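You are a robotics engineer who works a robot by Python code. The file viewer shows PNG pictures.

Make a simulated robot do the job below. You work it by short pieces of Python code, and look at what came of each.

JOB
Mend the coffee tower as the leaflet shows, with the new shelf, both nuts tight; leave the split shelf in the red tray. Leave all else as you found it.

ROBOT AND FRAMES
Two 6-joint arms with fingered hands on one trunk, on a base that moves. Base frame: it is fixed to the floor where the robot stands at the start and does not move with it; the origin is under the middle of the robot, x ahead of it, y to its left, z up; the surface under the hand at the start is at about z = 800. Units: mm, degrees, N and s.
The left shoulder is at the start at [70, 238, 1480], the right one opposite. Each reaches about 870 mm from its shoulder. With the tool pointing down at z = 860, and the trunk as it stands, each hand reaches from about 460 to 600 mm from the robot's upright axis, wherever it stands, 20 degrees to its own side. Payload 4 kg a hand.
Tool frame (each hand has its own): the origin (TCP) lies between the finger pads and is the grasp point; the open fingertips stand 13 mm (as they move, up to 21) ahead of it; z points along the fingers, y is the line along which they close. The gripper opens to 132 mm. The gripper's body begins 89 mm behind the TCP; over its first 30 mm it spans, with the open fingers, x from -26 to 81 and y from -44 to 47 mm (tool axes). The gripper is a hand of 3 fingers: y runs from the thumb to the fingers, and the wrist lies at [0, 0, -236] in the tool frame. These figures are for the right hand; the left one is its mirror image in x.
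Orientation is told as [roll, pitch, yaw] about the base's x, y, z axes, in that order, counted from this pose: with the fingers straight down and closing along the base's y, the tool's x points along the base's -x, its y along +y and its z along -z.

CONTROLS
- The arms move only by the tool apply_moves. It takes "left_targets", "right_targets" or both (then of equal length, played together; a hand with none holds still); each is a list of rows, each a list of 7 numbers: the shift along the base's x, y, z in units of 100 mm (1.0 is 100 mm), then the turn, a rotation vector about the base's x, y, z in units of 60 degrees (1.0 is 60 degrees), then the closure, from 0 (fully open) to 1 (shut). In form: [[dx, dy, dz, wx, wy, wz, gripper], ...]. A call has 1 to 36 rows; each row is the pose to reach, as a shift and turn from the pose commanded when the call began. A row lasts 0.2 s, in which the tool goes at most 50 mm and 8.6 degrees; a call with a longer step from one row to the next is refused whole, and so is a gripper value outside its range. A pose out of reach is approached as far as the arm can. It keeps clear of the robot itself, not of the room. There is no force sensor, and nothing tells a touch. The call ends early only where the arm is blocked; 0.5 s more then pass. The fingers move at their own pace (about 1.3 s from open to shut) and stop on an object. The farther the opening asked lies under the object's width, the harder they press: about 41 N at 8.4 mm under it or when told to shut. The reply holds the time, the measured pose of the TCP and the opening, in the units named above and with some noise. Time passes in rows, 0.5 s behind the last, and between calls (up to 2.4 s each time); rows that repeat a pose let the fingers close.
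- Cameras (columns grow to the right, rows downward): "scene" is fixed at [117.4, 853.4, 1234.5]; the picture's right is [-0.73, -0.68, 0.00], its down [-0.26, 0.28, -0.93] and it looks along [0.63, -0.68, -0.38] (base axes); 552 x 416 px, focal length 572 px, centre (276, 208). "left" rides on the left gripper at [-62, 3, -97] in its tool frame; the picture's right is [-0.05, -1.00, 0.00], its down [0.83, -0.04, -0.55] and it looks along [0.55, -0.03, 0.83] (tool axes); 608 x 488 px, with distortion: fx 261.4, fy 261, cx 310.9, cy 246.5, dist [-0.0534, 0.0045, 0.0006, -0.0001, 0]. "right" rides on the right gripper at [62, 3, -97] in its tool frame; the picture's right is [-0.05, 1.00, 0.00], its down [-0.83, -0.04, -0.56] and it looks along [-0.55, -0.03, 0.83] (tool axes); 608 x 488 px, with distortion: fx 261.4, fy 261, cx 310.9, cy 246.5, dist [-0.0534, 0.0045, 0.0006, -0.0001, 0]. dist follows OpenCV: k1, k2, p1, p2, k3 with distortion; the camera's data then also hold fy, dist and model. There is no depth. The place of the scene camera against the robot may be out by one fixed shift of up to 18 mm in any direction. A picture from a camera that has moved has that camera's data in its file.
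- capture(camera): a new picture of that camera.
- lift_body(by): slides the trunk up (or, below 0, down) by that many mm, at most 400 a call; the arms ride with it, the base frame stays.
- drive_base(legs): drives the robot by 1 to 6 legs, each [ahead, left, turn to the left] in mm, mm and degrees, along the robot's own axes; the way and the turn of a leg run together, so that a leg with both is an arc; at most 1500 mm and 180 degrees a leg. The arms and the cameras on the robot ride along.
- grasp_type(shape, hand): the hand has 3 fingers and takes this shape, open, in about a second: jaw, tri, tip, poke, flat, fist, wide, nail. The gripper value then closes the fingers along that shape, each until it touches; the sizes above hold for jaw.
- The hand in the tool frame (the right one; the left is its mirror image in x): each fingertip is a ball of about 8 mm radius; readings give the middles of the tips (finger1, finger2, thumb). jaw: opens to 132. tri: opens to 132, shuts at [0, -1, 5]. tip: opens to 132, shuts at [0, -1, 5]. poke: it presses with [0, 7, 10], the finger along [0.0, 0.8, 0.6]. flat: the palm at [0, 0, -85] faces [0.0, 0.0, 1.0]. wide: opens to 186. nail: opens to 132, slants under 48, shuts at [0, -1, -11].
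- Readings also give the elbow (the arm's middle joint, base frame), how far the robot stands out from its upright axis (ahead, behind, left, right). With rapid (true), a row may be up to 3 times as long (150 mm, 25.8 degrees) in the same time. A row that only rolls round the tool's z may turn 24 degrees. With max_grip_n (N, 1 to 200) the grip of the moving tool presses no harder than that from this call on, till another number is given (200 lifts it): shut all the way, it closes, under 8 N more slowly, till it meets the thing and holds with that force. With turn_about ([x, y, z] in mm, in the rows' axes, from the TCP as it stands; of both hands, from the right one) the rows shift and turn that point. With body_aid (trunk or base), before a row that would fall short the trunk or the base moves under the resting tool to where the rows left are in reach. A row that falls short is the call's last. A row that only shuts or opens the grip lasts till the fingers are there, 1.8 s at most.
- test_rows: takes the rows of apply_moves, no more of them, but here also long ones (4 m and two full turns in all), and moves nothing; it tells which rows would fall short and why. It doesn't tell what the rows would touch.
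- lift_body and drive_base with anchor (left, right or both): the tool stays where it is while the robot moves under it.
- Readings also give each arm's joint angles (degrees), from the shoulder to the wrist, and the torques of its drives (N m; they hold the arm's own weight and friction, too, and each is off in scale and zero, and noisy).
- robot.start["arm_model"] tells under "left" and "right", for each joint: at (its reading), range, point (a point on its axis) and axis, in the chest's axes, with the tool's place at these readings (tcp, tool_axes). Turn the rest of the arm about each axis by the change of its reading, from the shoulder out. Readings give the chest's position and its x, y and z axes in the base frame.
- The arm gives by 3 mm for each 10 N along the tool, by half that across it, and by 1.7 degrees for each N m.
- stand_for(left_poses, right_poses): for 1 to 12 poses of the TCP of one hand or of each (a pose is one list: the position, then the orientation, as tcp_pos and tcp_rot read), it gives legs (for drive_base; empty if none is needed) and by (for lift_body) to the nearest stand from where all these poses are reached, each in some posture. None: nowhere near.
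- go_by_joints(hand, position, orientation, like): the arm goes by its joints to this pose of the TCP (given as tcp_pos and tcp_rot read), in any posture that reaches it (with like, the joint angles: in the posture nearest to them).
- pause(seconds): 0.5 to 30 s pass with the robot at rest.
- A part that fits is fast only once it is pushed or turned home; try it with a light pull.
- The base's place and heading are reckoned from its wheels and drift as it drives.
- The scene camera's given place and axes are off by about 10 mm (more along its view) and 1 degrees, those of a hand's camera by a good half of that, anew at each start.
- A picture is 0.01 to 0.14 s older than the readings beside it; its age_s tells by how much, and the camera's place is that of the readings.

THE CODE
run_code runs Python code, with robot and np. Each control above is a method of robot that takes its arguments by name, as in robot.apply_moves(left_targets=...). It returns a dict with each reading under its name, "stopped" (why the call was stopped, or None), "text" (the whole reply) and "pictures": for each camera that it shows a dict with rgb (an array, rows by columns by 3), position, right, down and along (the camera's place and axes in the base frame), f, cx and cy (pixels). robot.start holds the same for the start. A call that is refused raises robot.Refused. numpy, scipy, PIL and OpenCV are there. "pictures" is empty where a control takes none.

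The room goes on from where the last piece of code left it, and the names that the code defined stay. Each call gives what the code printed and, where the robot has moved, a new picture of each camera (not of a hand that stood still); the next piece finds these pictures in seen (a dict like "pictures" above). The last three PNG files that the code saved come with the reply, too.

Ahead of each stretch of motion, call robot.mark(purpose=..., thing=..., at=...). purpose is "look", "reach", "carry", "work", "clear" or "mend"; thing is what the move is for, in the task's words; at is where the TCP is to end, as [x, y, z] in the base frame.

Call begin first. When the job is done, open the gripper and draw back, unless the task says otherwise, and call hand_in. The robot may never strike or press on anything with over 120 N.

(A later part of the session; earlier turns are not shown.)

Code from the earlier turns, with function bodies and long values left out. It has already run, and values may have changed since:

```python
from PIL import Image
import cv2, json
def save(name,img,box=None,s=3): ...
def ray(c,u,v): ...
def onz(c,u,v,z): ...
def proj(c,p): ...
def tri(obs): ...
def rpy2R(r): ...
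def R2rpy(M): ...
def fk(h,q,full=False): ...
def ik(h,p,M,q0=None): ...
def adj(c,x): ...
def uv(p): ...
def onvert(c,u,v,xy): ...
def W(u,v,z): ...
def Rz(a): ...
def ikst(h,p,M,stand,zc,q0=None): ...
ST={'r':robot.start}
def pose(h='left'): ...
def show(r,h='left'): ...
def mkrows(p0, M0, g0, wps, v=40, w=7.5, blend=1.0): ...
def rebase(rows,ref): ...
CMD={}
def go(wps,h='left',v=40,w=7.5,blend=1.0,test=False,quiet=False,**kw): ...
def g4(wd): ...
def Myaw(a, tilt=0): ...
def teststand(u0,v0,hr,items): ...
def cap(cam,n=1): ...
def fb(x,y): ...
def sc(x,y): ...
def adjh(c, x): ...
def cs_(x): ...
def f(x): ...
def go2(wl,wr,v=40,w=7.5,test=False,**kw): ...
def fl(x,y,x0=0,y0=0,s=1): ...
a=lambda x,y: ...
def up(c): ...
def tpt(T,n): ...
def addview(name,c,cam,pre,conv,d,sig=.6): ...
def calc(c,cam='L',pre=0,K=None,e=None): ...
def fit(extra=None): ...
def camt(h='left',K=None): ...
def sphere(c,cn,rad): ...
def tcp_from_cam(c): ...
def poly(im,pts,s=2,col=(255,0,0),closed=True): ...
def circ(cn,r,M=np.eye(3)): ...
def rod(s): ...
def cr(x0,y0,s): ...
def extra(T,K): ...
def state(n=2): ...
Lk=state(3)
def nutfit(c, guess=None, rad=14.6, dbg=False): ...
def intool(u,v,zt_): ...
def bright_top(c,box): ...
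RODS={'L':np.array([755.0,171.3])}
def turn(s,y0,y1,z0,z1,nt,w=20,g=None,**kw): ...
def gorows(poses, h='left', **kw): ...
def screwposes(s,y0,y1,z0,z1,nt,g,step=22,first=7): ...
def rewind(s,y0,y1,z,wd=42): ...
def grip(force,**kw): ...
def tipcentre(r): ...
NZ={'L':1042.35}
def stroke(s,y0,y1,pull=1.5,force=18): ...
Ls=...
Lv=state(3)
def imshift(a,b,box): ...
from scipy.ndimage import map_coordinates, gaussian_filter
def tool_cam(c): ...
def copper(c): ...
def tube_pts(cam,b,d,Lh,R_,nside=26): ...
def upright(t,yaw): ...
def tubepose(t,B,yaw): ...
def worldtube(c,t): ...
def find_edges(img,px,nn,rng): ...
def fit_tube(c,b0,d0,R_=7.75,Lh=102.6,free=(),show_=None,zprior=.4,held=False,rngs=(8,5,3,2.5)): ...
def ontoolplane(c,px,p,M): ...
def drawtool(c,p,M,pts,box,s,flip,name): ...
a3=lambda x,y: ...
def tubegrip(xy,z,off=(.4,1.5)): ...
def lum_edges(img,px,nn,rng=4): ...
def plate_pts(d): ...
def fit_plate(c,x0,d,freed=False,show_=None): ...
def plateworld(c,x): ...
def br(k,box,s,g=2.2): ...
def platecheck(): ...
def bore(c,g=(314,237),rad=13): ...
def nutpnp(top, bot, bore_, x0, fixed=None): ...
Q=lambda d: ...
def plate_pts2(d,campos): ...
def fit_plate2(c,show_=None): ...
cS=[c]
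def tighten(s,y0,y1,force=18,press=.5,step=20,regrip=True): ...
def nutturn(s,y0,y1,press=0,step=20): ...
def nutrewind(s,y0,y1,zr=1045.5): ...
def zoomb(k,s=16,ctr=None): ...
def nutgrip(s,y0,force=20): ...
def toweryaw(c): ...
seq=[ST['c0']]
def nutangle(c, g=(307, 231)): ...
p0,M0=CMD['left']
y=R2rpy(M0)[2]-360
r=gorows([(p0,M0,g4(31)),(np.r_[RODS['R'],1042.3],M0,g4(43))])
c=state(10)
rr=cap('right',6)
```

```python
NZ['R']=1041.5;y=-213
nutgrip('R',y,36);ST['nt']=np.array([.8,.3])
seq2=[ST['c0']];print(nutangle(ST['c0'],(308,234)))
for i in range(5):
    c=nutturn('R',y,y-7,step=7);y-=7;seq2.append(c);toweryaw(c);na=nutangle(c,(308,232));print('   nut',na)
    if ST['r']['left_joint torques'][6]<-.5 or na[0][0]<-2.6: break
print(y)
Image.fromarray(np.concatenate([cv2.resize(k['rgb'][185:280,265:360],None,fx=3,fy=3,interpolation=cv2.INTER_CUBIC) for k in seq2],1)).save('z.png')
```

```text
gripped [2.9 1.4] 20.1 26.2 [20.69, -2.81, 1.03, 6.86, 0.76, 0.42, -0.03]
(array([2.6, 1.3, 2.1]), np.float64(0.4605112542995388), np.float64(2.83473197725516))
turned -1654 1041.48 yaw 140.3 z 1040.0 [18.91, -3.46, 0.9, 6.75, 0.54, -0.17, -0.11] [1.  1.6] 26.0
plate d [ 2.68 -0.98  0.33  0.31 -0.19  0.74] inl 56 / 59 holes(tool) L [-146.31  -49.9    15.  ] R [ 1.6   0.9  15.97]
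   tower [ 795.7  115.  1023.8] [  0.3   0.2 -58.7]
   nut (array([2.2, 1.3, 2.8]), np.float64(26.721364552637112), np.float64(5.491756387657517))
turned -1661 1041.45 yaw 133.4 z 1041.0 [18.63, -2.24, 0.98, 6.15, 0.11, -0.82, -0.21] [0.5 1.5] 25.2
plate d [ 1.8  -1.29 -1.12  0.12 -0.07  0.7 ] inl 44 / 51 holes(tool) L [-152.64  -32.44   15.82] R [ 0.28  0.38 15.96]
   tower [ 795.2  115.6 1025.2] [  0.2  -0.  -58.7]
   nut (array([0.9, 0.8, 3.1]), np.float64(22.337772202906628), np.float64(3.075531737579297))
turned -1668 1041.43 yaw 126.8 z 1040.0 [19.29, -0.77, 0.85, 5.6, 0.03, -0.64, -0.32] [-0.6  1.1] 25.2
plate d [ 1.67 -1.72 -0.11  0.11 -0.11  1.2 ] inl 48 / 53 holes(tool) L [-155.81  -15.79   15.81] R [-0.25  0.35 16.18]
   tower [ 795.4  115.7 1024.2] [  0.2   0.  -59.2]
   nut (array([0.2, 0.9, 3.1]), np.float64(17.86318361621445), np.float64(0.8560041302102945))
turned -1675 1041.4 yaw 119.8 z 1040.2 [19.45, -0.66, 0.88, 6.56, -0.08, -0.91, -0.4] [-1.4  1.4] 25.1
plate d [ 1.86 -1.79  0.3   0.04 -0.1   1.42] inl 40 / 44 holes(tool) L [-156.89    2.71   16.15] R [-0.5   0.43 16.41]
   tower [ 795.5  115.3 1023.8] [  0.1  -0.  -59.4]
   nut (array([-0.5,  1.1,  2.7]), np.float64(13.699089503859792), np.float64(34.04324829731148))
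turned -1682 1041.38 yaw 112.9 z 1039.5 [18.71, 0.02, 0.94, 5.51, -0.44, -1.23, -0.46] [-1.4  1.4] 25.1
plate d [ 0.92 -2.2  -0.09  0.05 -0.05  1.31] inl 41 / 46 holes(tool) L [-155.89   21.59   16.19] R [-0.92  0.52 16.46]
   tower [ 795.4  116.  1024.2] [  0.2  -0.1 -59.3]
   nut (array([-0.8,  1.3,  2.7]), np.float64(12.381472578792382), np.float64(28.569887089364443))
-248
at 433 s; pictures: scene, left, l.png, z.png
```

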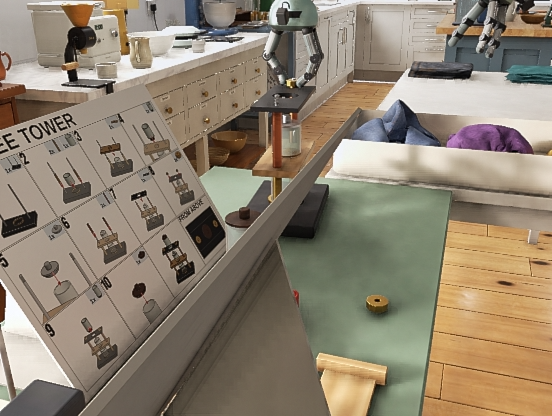

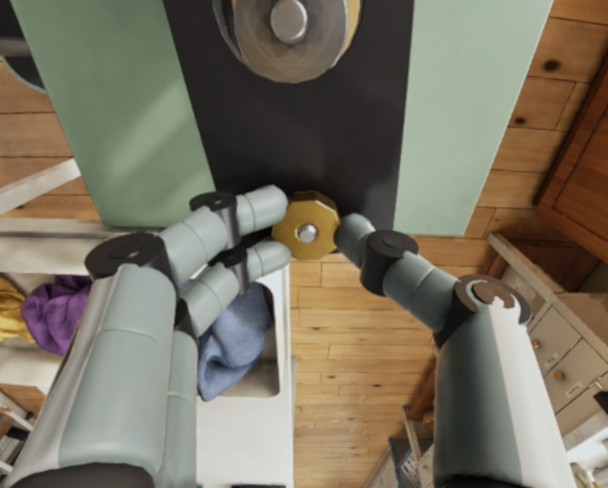

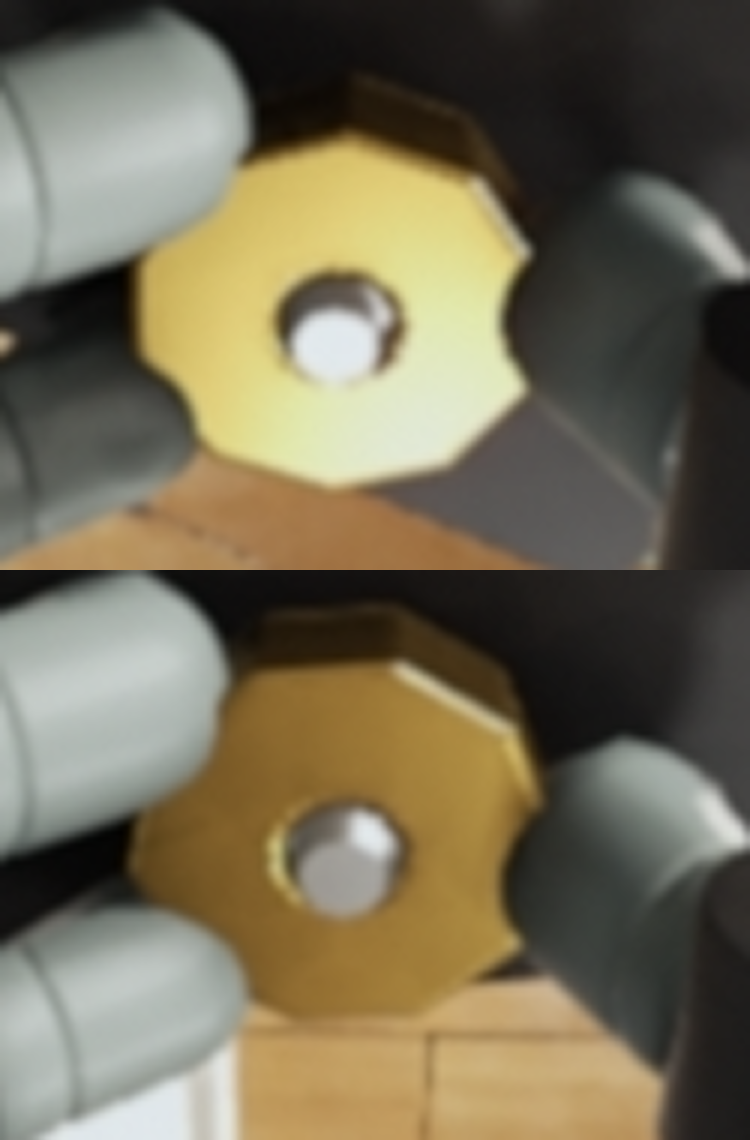

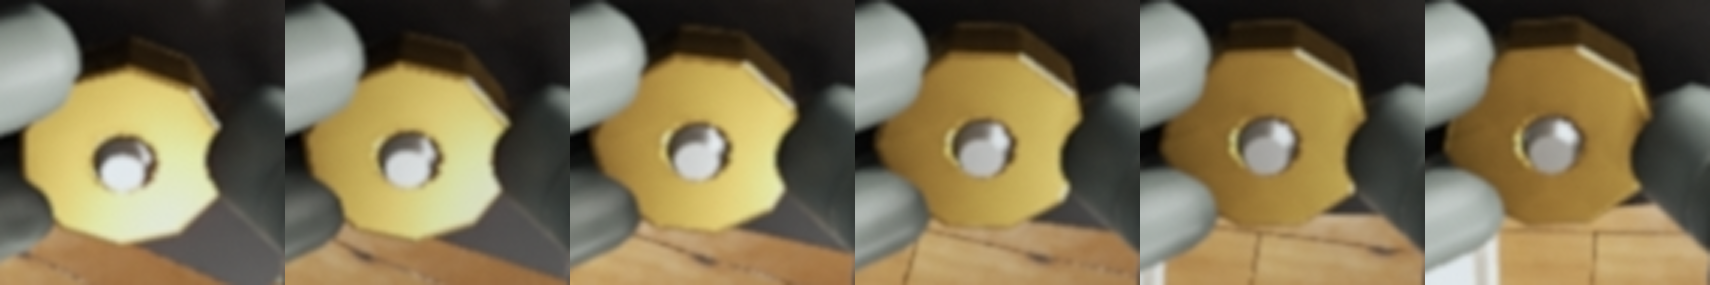

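```python
c=cap('left',12);cT2=c
def nutzoom(k,g,s=24,h=14):
    ctr,ang,_=nutangle(k,g);q0=proj(camt(),ctr)[0]
    A=np.array([[s,0,(h-q0[0])*s],[0,s,(h-q0[1])*s]],float)
    im=cv2.warpAffine(k['rgb'],A,(2*h*s,2*h*s),flags=cv2.INTER_CUBIC)
    a_=np.linspace(0,2*np.pi,36)
    for rad,dz,col in((4.4,0,(0,255,255)),(3.1,-2.5,(255,0,255))):
        for qq in proj(camt(),ctr+np.stack([rad*np.cos(a_),rad*np.sin(a_),a_*0+dz],1)): cv2.circle(im,tuple(((qq-q0+h)*s).round().astype(int).tolist()),2,col,-1)
    return im
Image.fromarray(np.concatenate([np.concatenate([nutzoom(c,(307,233)),nutzoom(Lv,(309,237))],1),np.concatenate([nutzoom(cS[3],(313,233)),nutzoom(Lk,(315,234))],1)],0)).save('z.png')
```

```text
at 433 s; pictures: z.png
```

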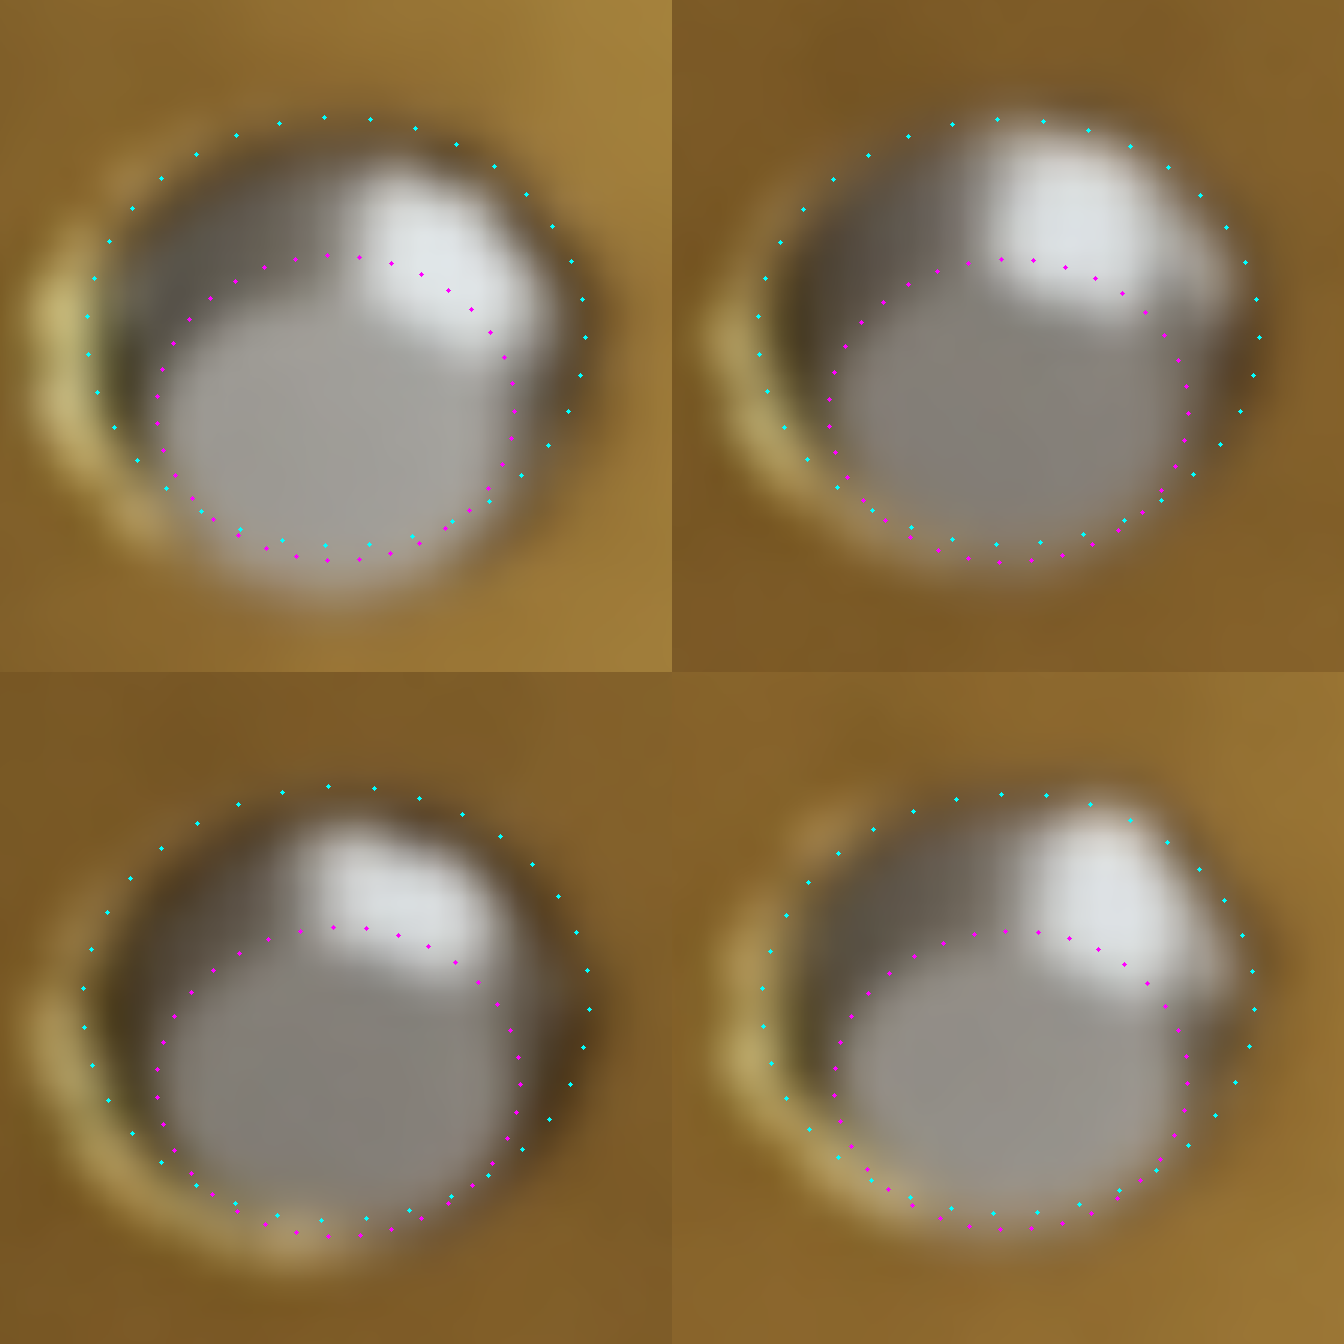

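```python
na=nutangle(Ls,(313,236));print(na)
yL=na[2]-36*3
if yL<-105:yL+=36
print(yL)
p0,M0=CMD['left']
robot.mark(purpose="clear",thing="brass nut on the right rod",at=[834,48,1068])
r=gorows([(p0,M0,g4(31)),(np.r_[RODS['R'],1045],M0,g4(43))]);print(r['left_fingertips'],r['left_joint torques'])
assert (np.abs(np.array(r['left_fingertips'])[:,1])>26).all()
c=cap('left',6);cRt=c;print(nutangle(c,(310,232)));toweryaw(c);save('a.png',c['rgb'],(240,170,380,290),6)
nL=np.array([474.8,282.9,814.9]);ML=Myaw(yL);pL=nL-ML@[0,0,0]
dy=yL+248
wp=[(np.r_[RODS['R'],1070],None,None,15),((770,95,1074),Myaw(-248+dy*.2),None),((700,145,1062),Myaw(-248+dy*.4),None),((620,205,985),Myaw(-248+dy*.62),None),((530,260,920),Myaw(-248+dy*.83),None),(pL+[5,-3,60],ML,None),(pL+[0,0,35],ML,None,20)]
if go(wp,test=True,w=8.2):
    robot.mark(purpose="reach",thing="brass nut for the left rod",at=pL.round().tolist())
    go(wp,w=8.2)
    c=state(4);cN2=c;cc=calc(c);print(proj(cc,np.r_[nL[:2],814]))
    save('l.png',c['rgb'],(260,150,370,260),8)
    s=cap('scene',4);save('s.png',s['rgb'],(230,60,450,340),4)
```

```text
(array([-0.3, -1.3,  0.1]), np.float64(9.282066596525745), np.float64(8.819795327846009))
-99.18020467215399
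[[-12.8, 28.9, 4.9], [12.7, 31.3, 5.3], [-0.4, -30.4, 4.4]] [19.39, -1.65, 0.89, 6.7, 0.08, -0.01, 0.03]
(array([-0.3,  1. ,  4.6]), np.float64(8.02477321947972), np.float64(32.00289245322867))
plate d [ 0.81 -0.87 -0.4   0.04 -0.1   0.65] inl 43 / 48 holes(tool) L [-153.66   25.39   20.7 ] R [ 0.67  0.06 20.47]
   tower [ 794.1  115.6 1024.5] [  0.2  -0.  -58.7]
24 every row is in reach
left fingertips at the last pose, as now bent (base frame): [[502.0, 266.0, 845.0], [508.0, 290.0, 845.0], [445.0, 288.0, 845.0]]
t 439.7 left pos [476.2 281.9 850.9] uv [549.1  68.6 850.9] rot [0.1, 0.1, -99.2] w 43.0 stopped None
  q [-19.4, 24.0, 0.0, 95.3, 23.1, -75.3, -6.6] tq [4.92, 5.35, 0.93, 5.59, 0.0, -0.1, -0.03] tips [[-12.8, 28.9, 4.9], [11.3, 30.8, 4.7], [-0.1, -30.4, 4.3]] chest [173.9, -85.7, 1478.9]
  cam-tcp [474.7  282.9  851.02] rpy [  0.19   0.21 -99.08] minus cmd [-0.1   0.    1.12] drot [ 0.18 -0.22  0.1 ]
[[309.6 199.9]]
at 440 s; pictures: scene, left, a.png, l.png, s.png
```

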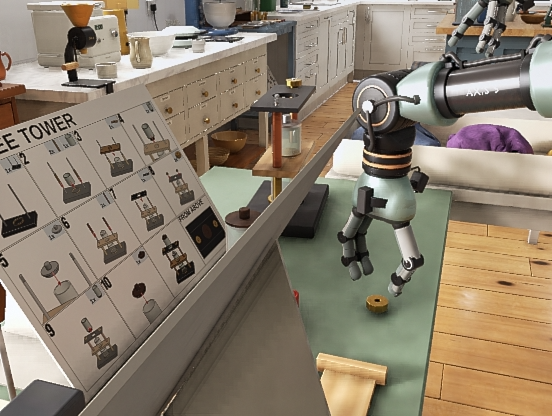

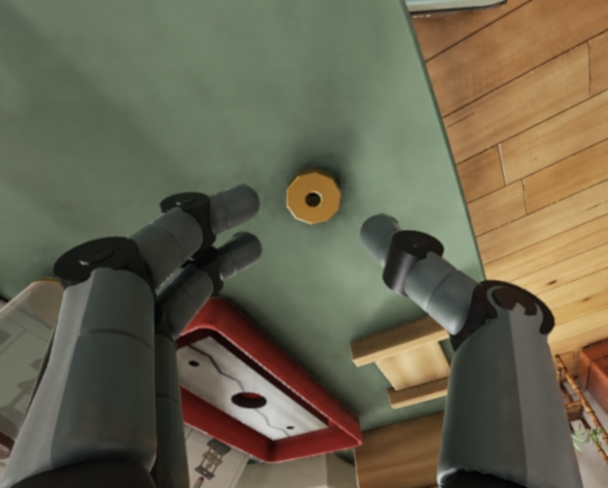

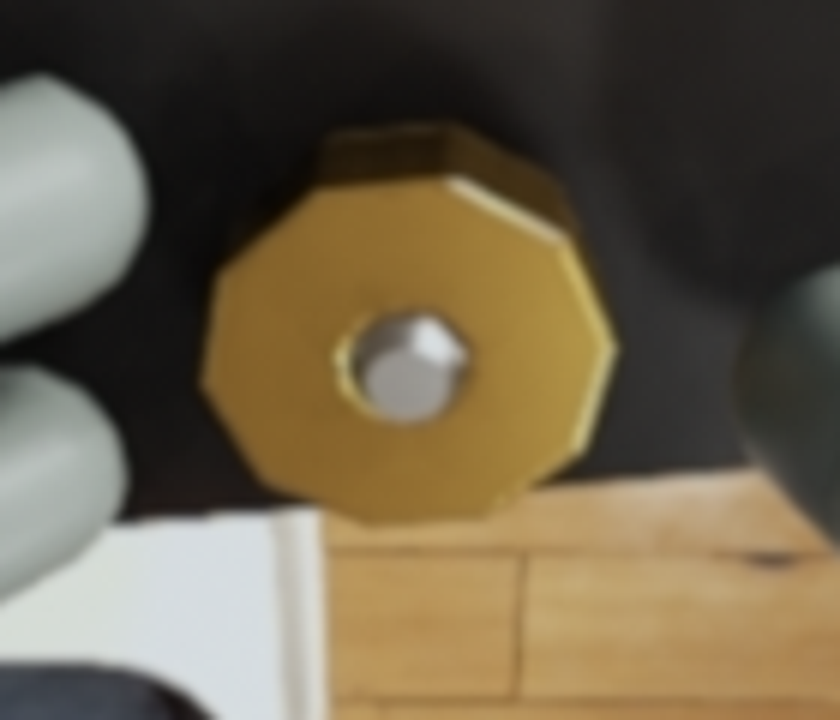

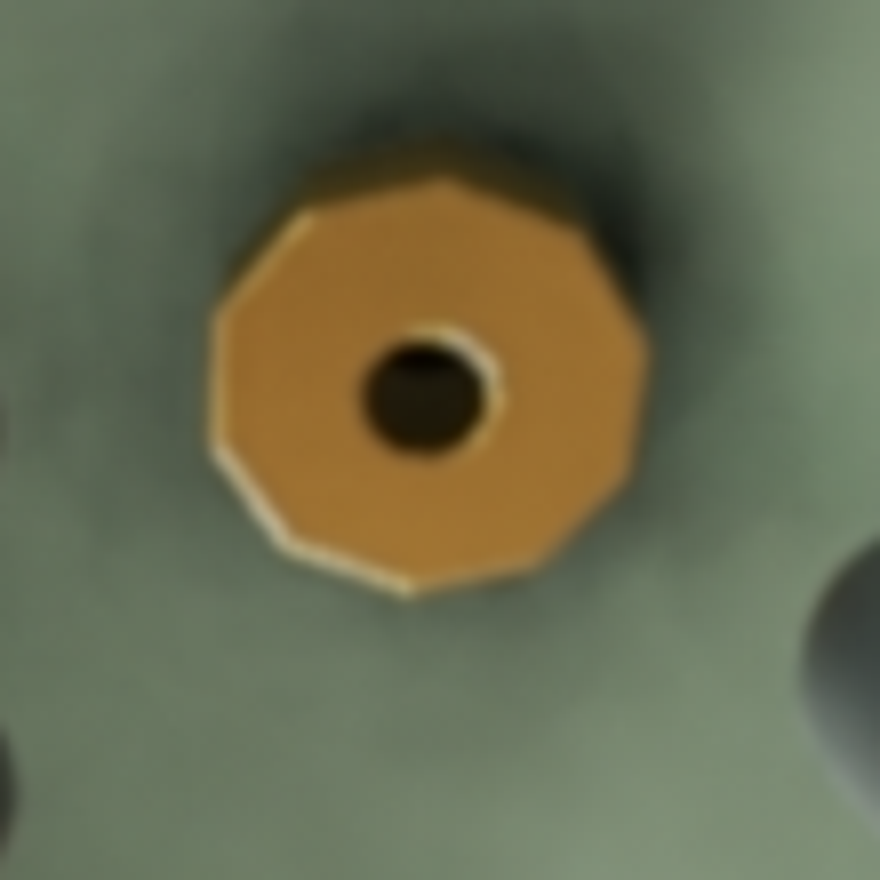

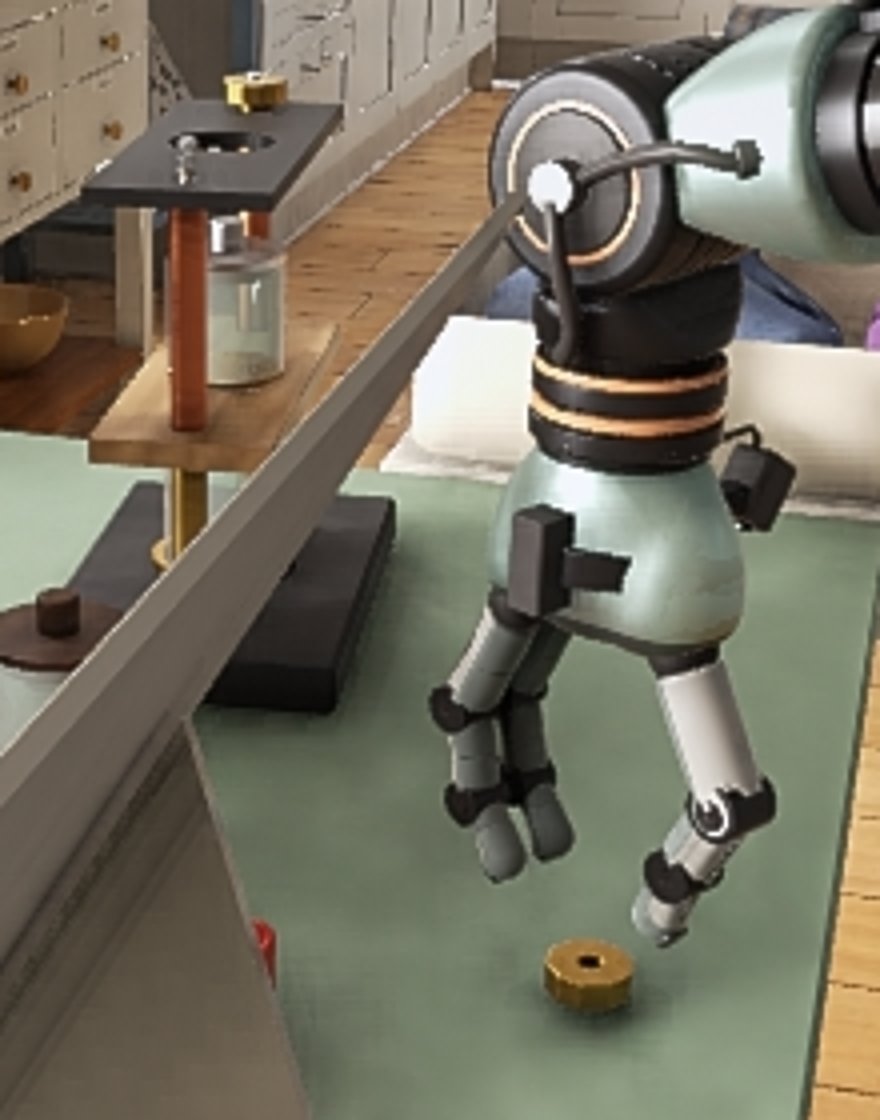

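```python
nw=onz(cc,313.1,199.2,813.5);print(nw)
yL=-101;ML=Myaw(yL);pL=np.r_[nw[:2]-[0,.5],815.3]-ML@[0,.3,0]
go([(pL+[0,0,12],ML,None,12),(pL,ML,g4(42),7)],blend=.6)
cN2=state(4);na=nutangle(cN2,(310,235));print(na)
if np.linalg.norm(na[0][:2])<2.5:
    r=gorows([(pL,ML,g4(33)),(pL,ML,1.0),(pL,ML,1.0)],max_grip_n=18);show(r)
    cg=state(3);print(nutangle(cg,(308,235)))
    assert 18<r['left_grip_width']<30
    robot.mark(purpose="carry",thing="brass nut for the left rod",at=[753,183,1047])
    go([(pL+[0,0,8],None,None,8),(pL+[8,-3,45],Myaw(yL+12),None,25)])
    cH=state(4);print(nutangle(cH,(307,235)),intool(*bore(cH,(307,235))[0],1.0))
    Image.fromarray(np.concatenate([cv2.resize(k['rgb'][180:290,230:400],None,fx=6,fy=6,interpolation=cv2.INTER_CUBIC) for k in (cN2,cH)],0)).save('l.png')
```

```text
[472.9 282.9 813.5]
t 441.2 left pos [473.3 282.5 814.9] uv [546.7  70.3 814.9] rot [-0.1, 0.2, -101.0] w 43.0 stopped None
  q [-17.0, 21.0, 0.0, 87.2, 21.2, -70.4, -11.7] tq [4.91, 5.84, 1.1, 5.48, 0.16, 0.02, -0.07] tips [[-12.8, 28.9, 4.9], [11.3, 30.8, 4.7], [-0.1, -30.4, 4.3]] chest [174.0, -85.8, 1478.9]
  cam-tcp [473.5  283.   816.16] rpy [  -0.11    0.14 -101.04] minus cmd [0.84 0.51 0.86] drot [ 0.16  0.08 -0.04]
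(array([0.4, 0.5, 1.5]), np.float64(0.48795699494367495), np.float64(6.46939567484867))
t 443.0 left pos [473.5 282.8 814.8] uv [547.   70.5 814.8] rot [-0.1, 0.2, -101.0] w 22.8 stopped None
  q [-17.0, 21.0, 0.0, 87.2, 21.2, -70.4, -11.8] tq [4.78, 5.16, 0.92, 5.93, 0.11, -0.03, 0.01] tips [[-11.8, 19.2, 6.0], [11.5, 19.5, 5.6], [0.5, -18.1, 3.9]] chest [174.1, -85.7, 1478.9]
  cam-tcp [473.72 283.33 816.18] rpy [  -0.1     0.16 -101.05] minus cmd [1.07 0.84 0.88] drot [ 0.18  0.07 -0.05]
(array([0.6, 2.7, 2.1]), np.float64(34.50670349864848), np.float64(8.44403010012752))
t 444.5 left pos [480.9 279.2 859. ] uv [552.3  64.3 859. ] rot [-0.2, 0.2, -88.8] w 22.9 stopped None
  q [-18.7, 24.0, 0.0, 96.6, 23.1, -77.5, 4.2] tq [4.76, 5.59, 0.91, 6.26, 0.01, -0.09, -0.07] tips [[-11.8, 19.2, 6.0], [11.7, 19.6, 4.8], [0.5, -18.1, 3.9]] chest [174.1, -85.6, 1478.9]
  cam-tcp [479.5  280.05 860.15] rpy [ -0.08   0.13 -88.84] minus cmd [-1.16  0.56 -0.15] drot [0.13 0.09 0.16]
(array([0.7, 2.5, 2.3]), np.float64(34.676823302251705), np.float64(20.48399940404613)) [0.  2.7 1. ]
at 444 s; pictures: scene, left, l.png
```

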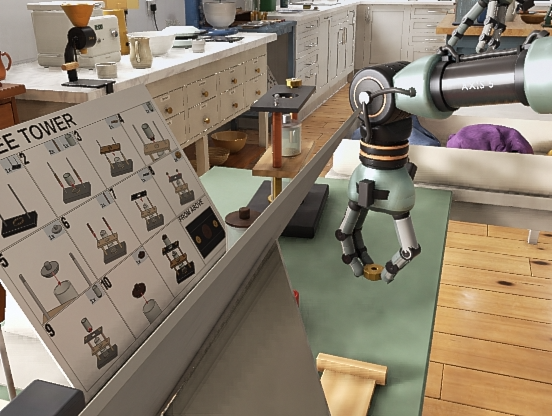

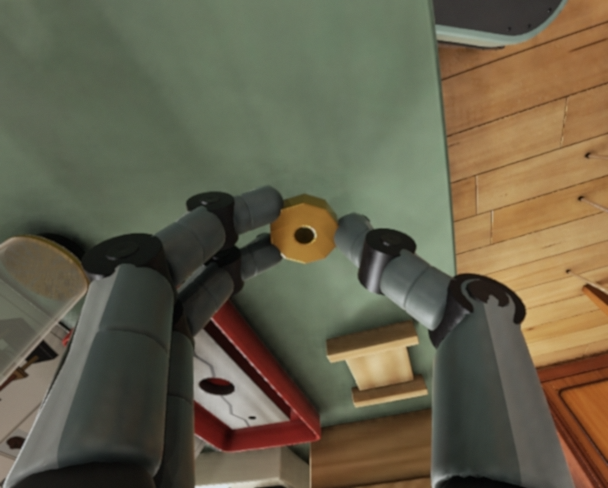

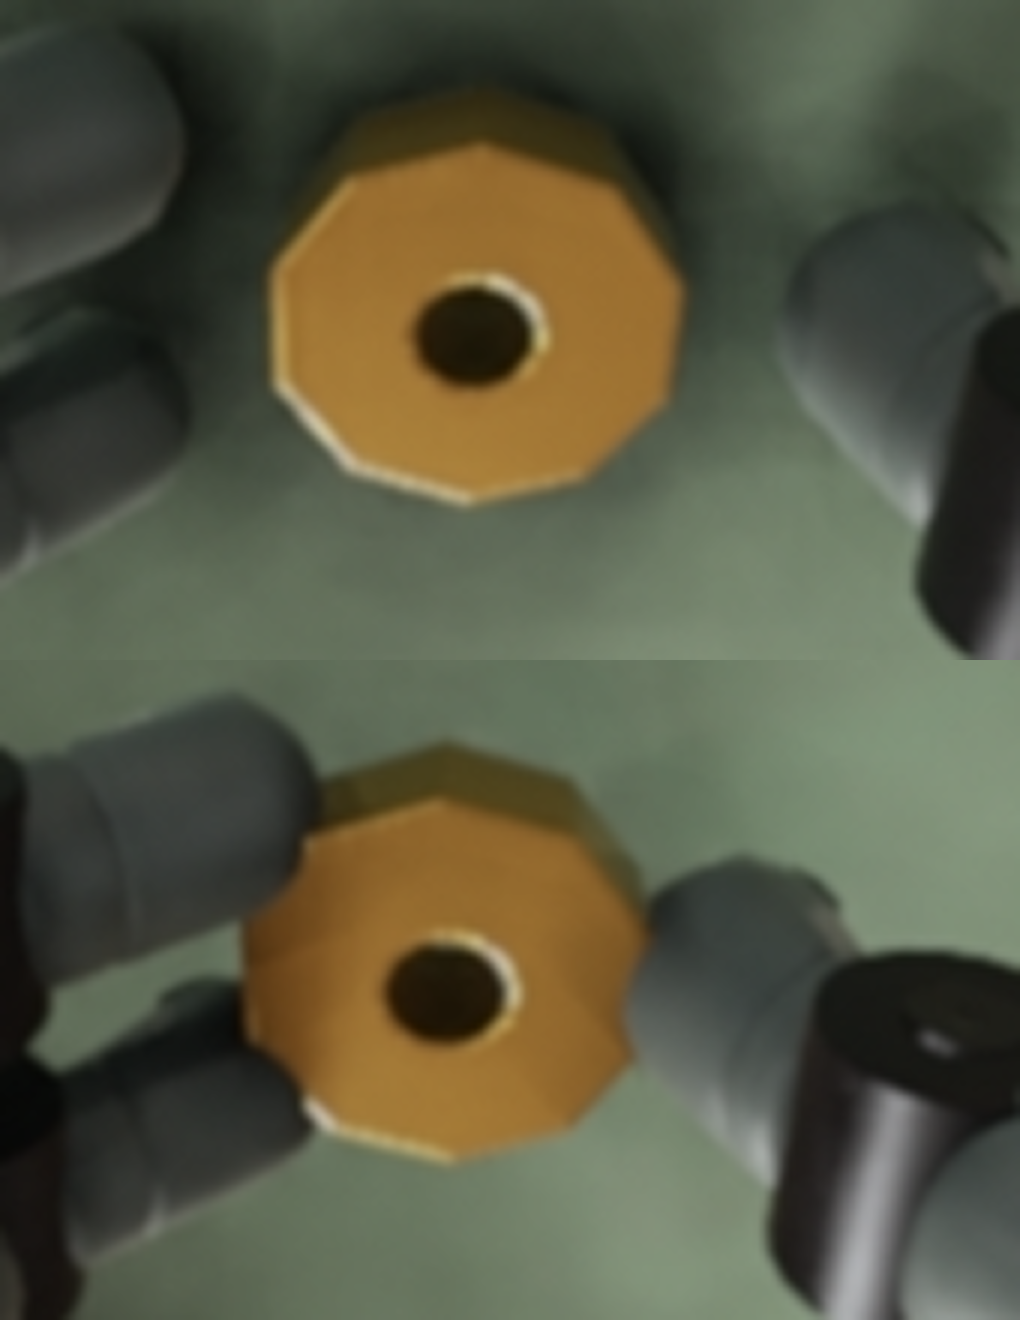

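```python
RODS['L']=np.array([753.2,181.6]);PW0=np.array([794.2,115.7,1024.1]);MW0=rpy2R([0.2,-0.05,-58.7])
nb=np.array([.2,2.5,0]);yA=73;MA=Myaw(yA);y0=yL+12;dy=yA-y0
pH=np.r_[RODS['L'],1076]-MA@nb
wp=[((560,255,945),Myaw(y0+.3*dy),None),((640,222,1030),Myaw(y0+.6*dy),None),((712,195,1074),Myaw(y0+.85*dy),None),(pH+[-10,2,1],MA,None),(pH,MA,None,10)]
def rodview(c,nb):
    cc=calc(c);im=cv2.resize(c['rgb'][150:280,240:380],None,fx=7,fy=7,interpolation=cv2.INTER_CUBIC)
    p,M=tcp_from_cam(c);ax=p+M@(nb+[0,0,15]);print('nut foot',ax)
    a_=np.linspace(0,2*np.pi,24)
    for z,rad,col in((1024.3,4.0,(0,255,255)),(1041.3,4,(255,0,255))):
        for qq in proj(cc,np.stack([ax[0]+rad*np.cos(a_),ax[1]+rad*np.sin(a_),a_*0+z],1)): cv2.circle(im,tuple(((qq-[240,150]+.5)*7-.5).round().astype(int).tolist()),1,col,-1)
    Image.fromarray(im).save('l.png')
if go(wp,test=True,w=8.2):
    go(wp,w=8.2)
    c=state(6);cH1=c;print(intool(*bore(c,(304,235))[0],1.0));rodview(c,nb)
    t_,R_=fit_plate2(c,'f.png')
    s=cap('scene',6);save('s.png',s['rgb'],(250,50,305,110),14)
```

```text
23 every row is in reach
left fingertips at the last pose, as now bent (base frame): [[742.0, 198.0, 1071.0], [735.0, 175.0, 1071.0], [774.0, 176.0, 1072.0]]
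t 449.3 left pos [ 756.6  178.9 1075.5] uv [ 765.2 -137.6 1075.5] rot [0.3, 0.0, 73.1] w 22.8 stopped None
  q [34.5, 4.0, 0.0, 75.7, 3.4, -110.3, 162.2] tq [16.15, 0.89, 0.83, 7.14, 0.02, 0.02, -0.07] tips [[-11.8, 19.2, 6.0], [11.7, 19.6, 4.8], [0.5, -18.1, 3.9]] chest [175.8, -85.1, 1478.7]
  cam-tcp [ 756.01  180.3  1075.53] rpy [ 0.31  0.04 73.08] minus cmd [ 0.36 -0.76 -0.47] drot [0.05 0.3  0.08]
[-0.6  2.3  1. ]
nut foot [ 753.5  180.9 1060.5]
plate d [ 2.68 -2.28 -0.   -0.01  0.02  0.  ] inl 41 / 43 holes(tool) L [ 1.23  0.42 51.51] R [ 105.44 -116.2    50.81]
at 449 s; pictures: scene, left, l.png, f.png, s.png
```

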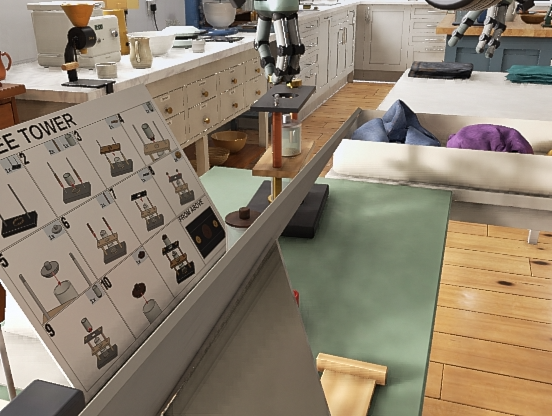

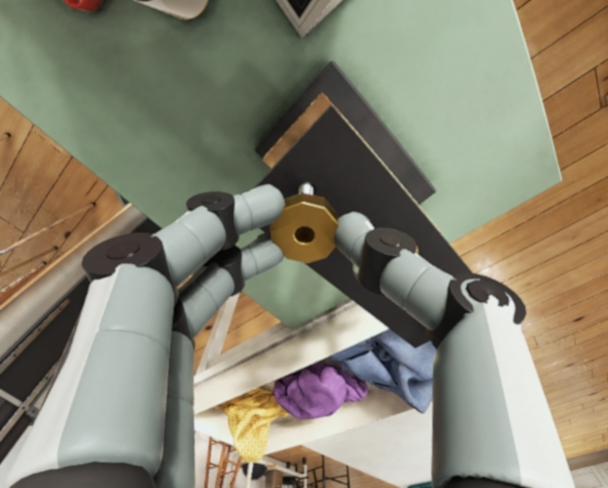

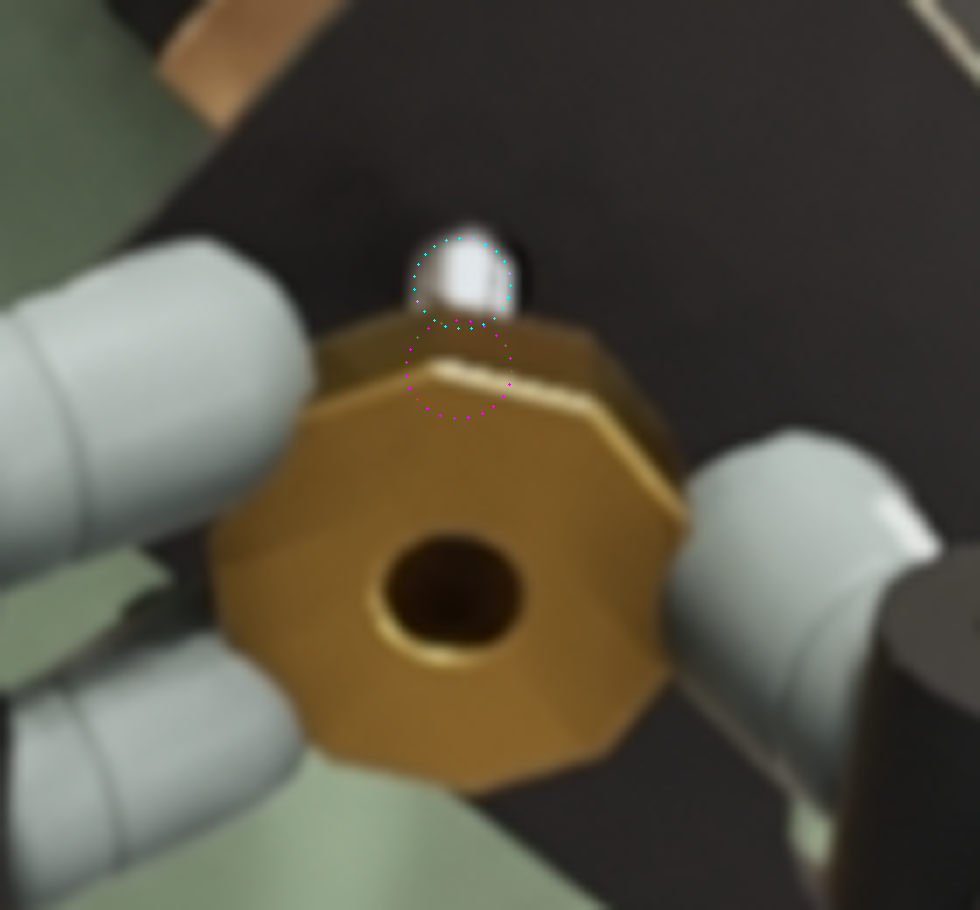

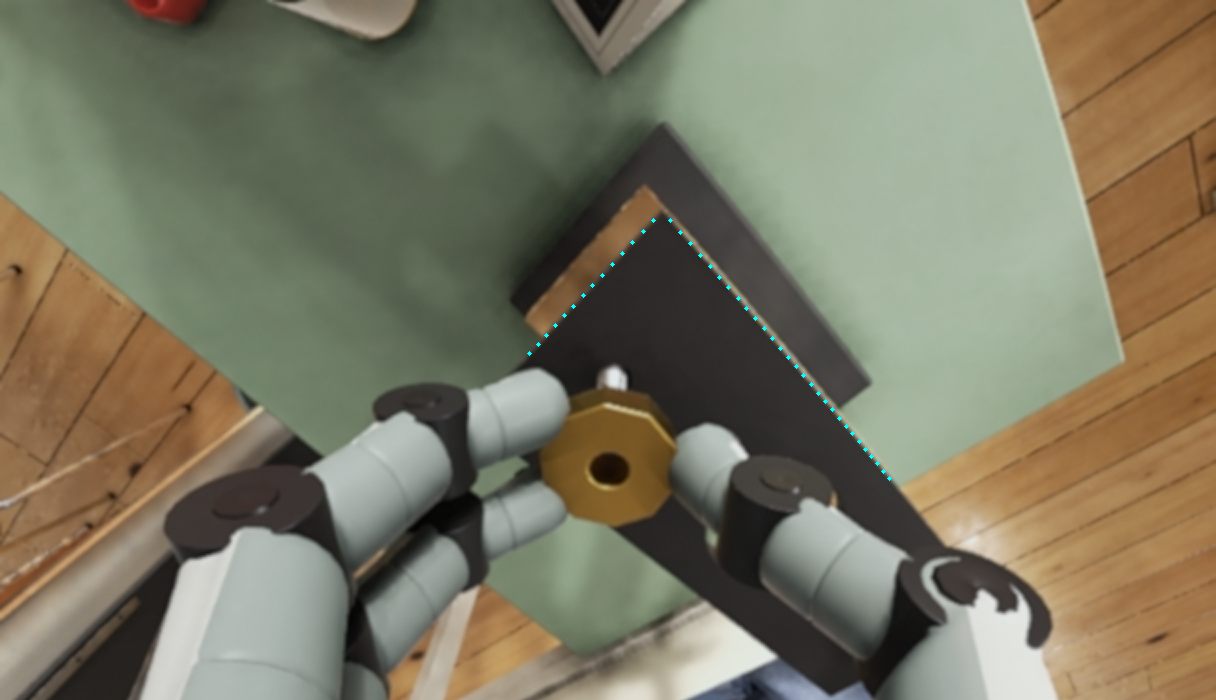

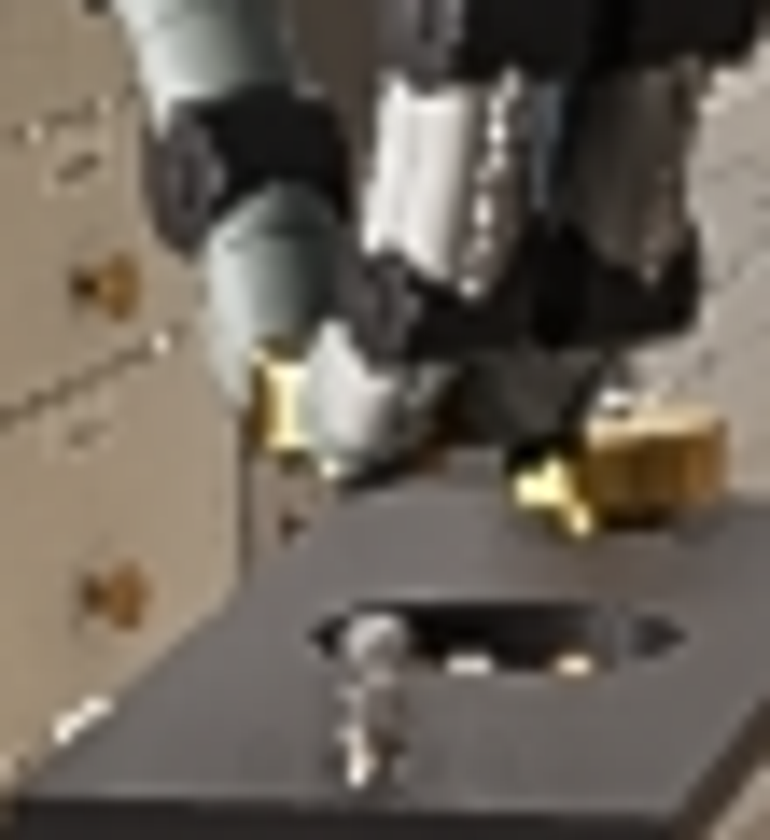

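```python
pa,Ma=CMD['left']
go([(np.r_[pa[:2],1059.5],None,None,8)],blend=.6)
c=state(6);cH2=c;t_,R_=fit_plate2(c,'g.png');print(intool(*bore(c,(304,235))[0],1.0))
rr=cap('right',6);save('r.png',up(rr),(140,110,205,180),12)
```

```text
t 450.4 left pos [ 756.6  179.3 1058. ] uv [ 765.3 -137.3 1058. ] rot [0.3, 0.0, 73.0] w 22.8 stopped None
  q [33.5, 3.9, 0.0, 74.1, 3.3, -107.8, 162.1] tq [16.02, 1.34, 0.79, 6.99, 0.09, 0.04, 0.03] tips [[-11.8, 19.2, 6.0], [11.7, 19.6, 4.8], [0.5, -18.1, 3.9]] chest [175.7, -85.1, 1478.7]
  cam-tcp [ 756.39  181.89 1059.05] rpy [ 0.32  0.06 73.  ] minus cmd [ 0.74  0.83 -0.45] drot [ 0.03  0.33 -0.  ]
plate d [ 1.03 -2.73 -0.   -0.01  0.01 -0.05] inl 34 / 38 holes(tool) L [ 1.27 -0.01 35.04] R [ 105.2  -116.88   34.35]
[-0.6  2.2  1. ]
at 450 s; pictures: scene, left, g.png, r.png
```

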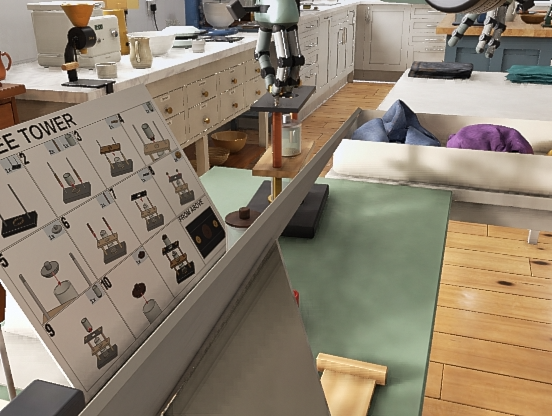

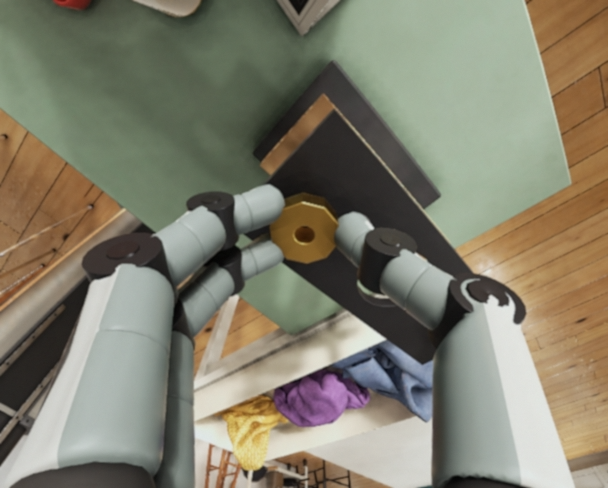

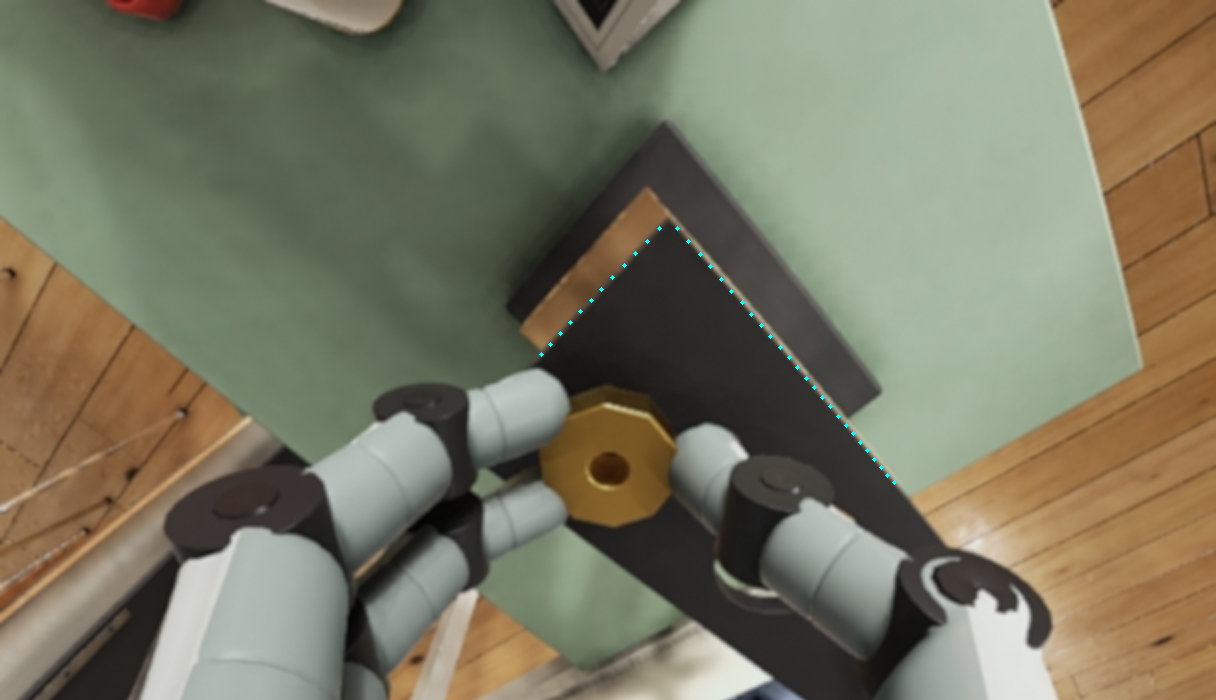

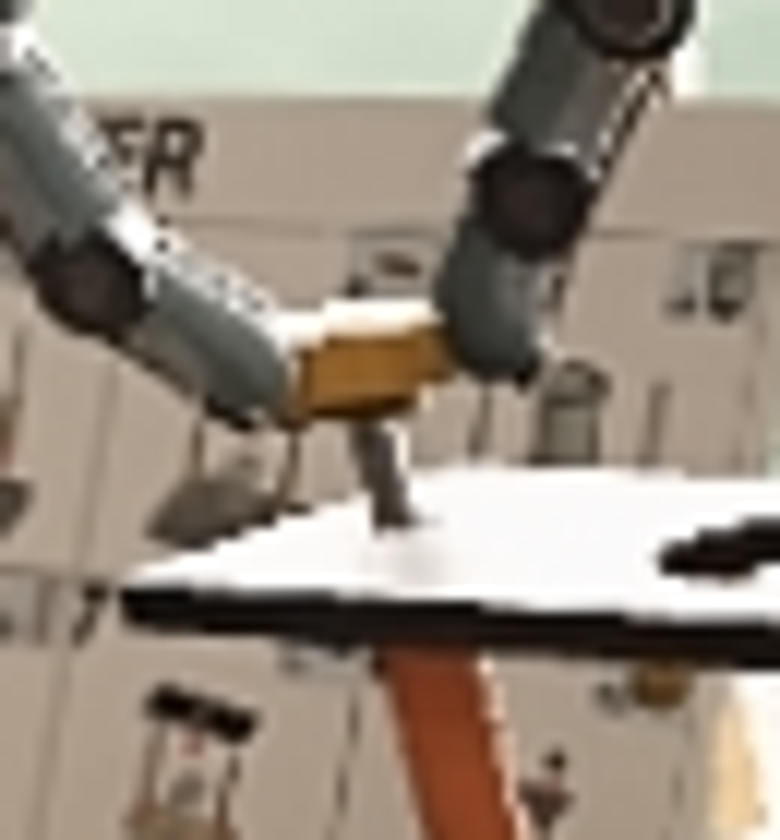

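```python
pa,Ma=CMD['left']
go([(np.r_[pa[:2]+Ma[:2,:2]@[0,-.3],1049.5],None,None,2.5)],blend=.4)
c=state(6);cH3=c;t_,R_=fit_plate2(c);print(intool(*bore(c,(304,235))[0],1.0),nutangle(c,(304,235)))
save('l.png',c['rgb'],(240,170,380,290),7)
rr=cap('right',6);save('r.png',up(rr),(140,110,205,180),12)
```

```text
t 451.8 left pos [ 758.5  181.  1047.6] uv [ 767.8 -136.5 1047.6] rot [0.3, 0.0, 73.0] w 22.8 stopped None
  q [33.2, 4.0, 0.0, 72.8, 3.4, -106.1, 162.0] tq [15.87, 1.2, 1.04, 6.92, -0.08, 0.06, 0.0] tips [[-11.8, 19.2, 6.0], [11.7, 19.6, 4.8], [0.5, -18.1, 3.9]] chest [175.6, -85.2, 1478.7]
  cam-tcp [ 756.93  180.96 1049.63] rpy [ 0.19  0.04 73.01] minus cmd [ 1.   -0.01  0.13] drot [0.02 0.19 0.01]
plate d [-0.06 -0.4  -0.   -0.   -0.   -0.06] inl 22 / 22 holes(tool) L [-0.52  3.24 25.61] R [ 103.41 -113.63   25.16]
[-0.6  2.2  1. ] (array([-1. ,  2.2,  0.1]), np.float64(29.143308274464438), np.float64(7.866534148155907))
at 452 s; pictures: scene, left, l.png, r.png
```

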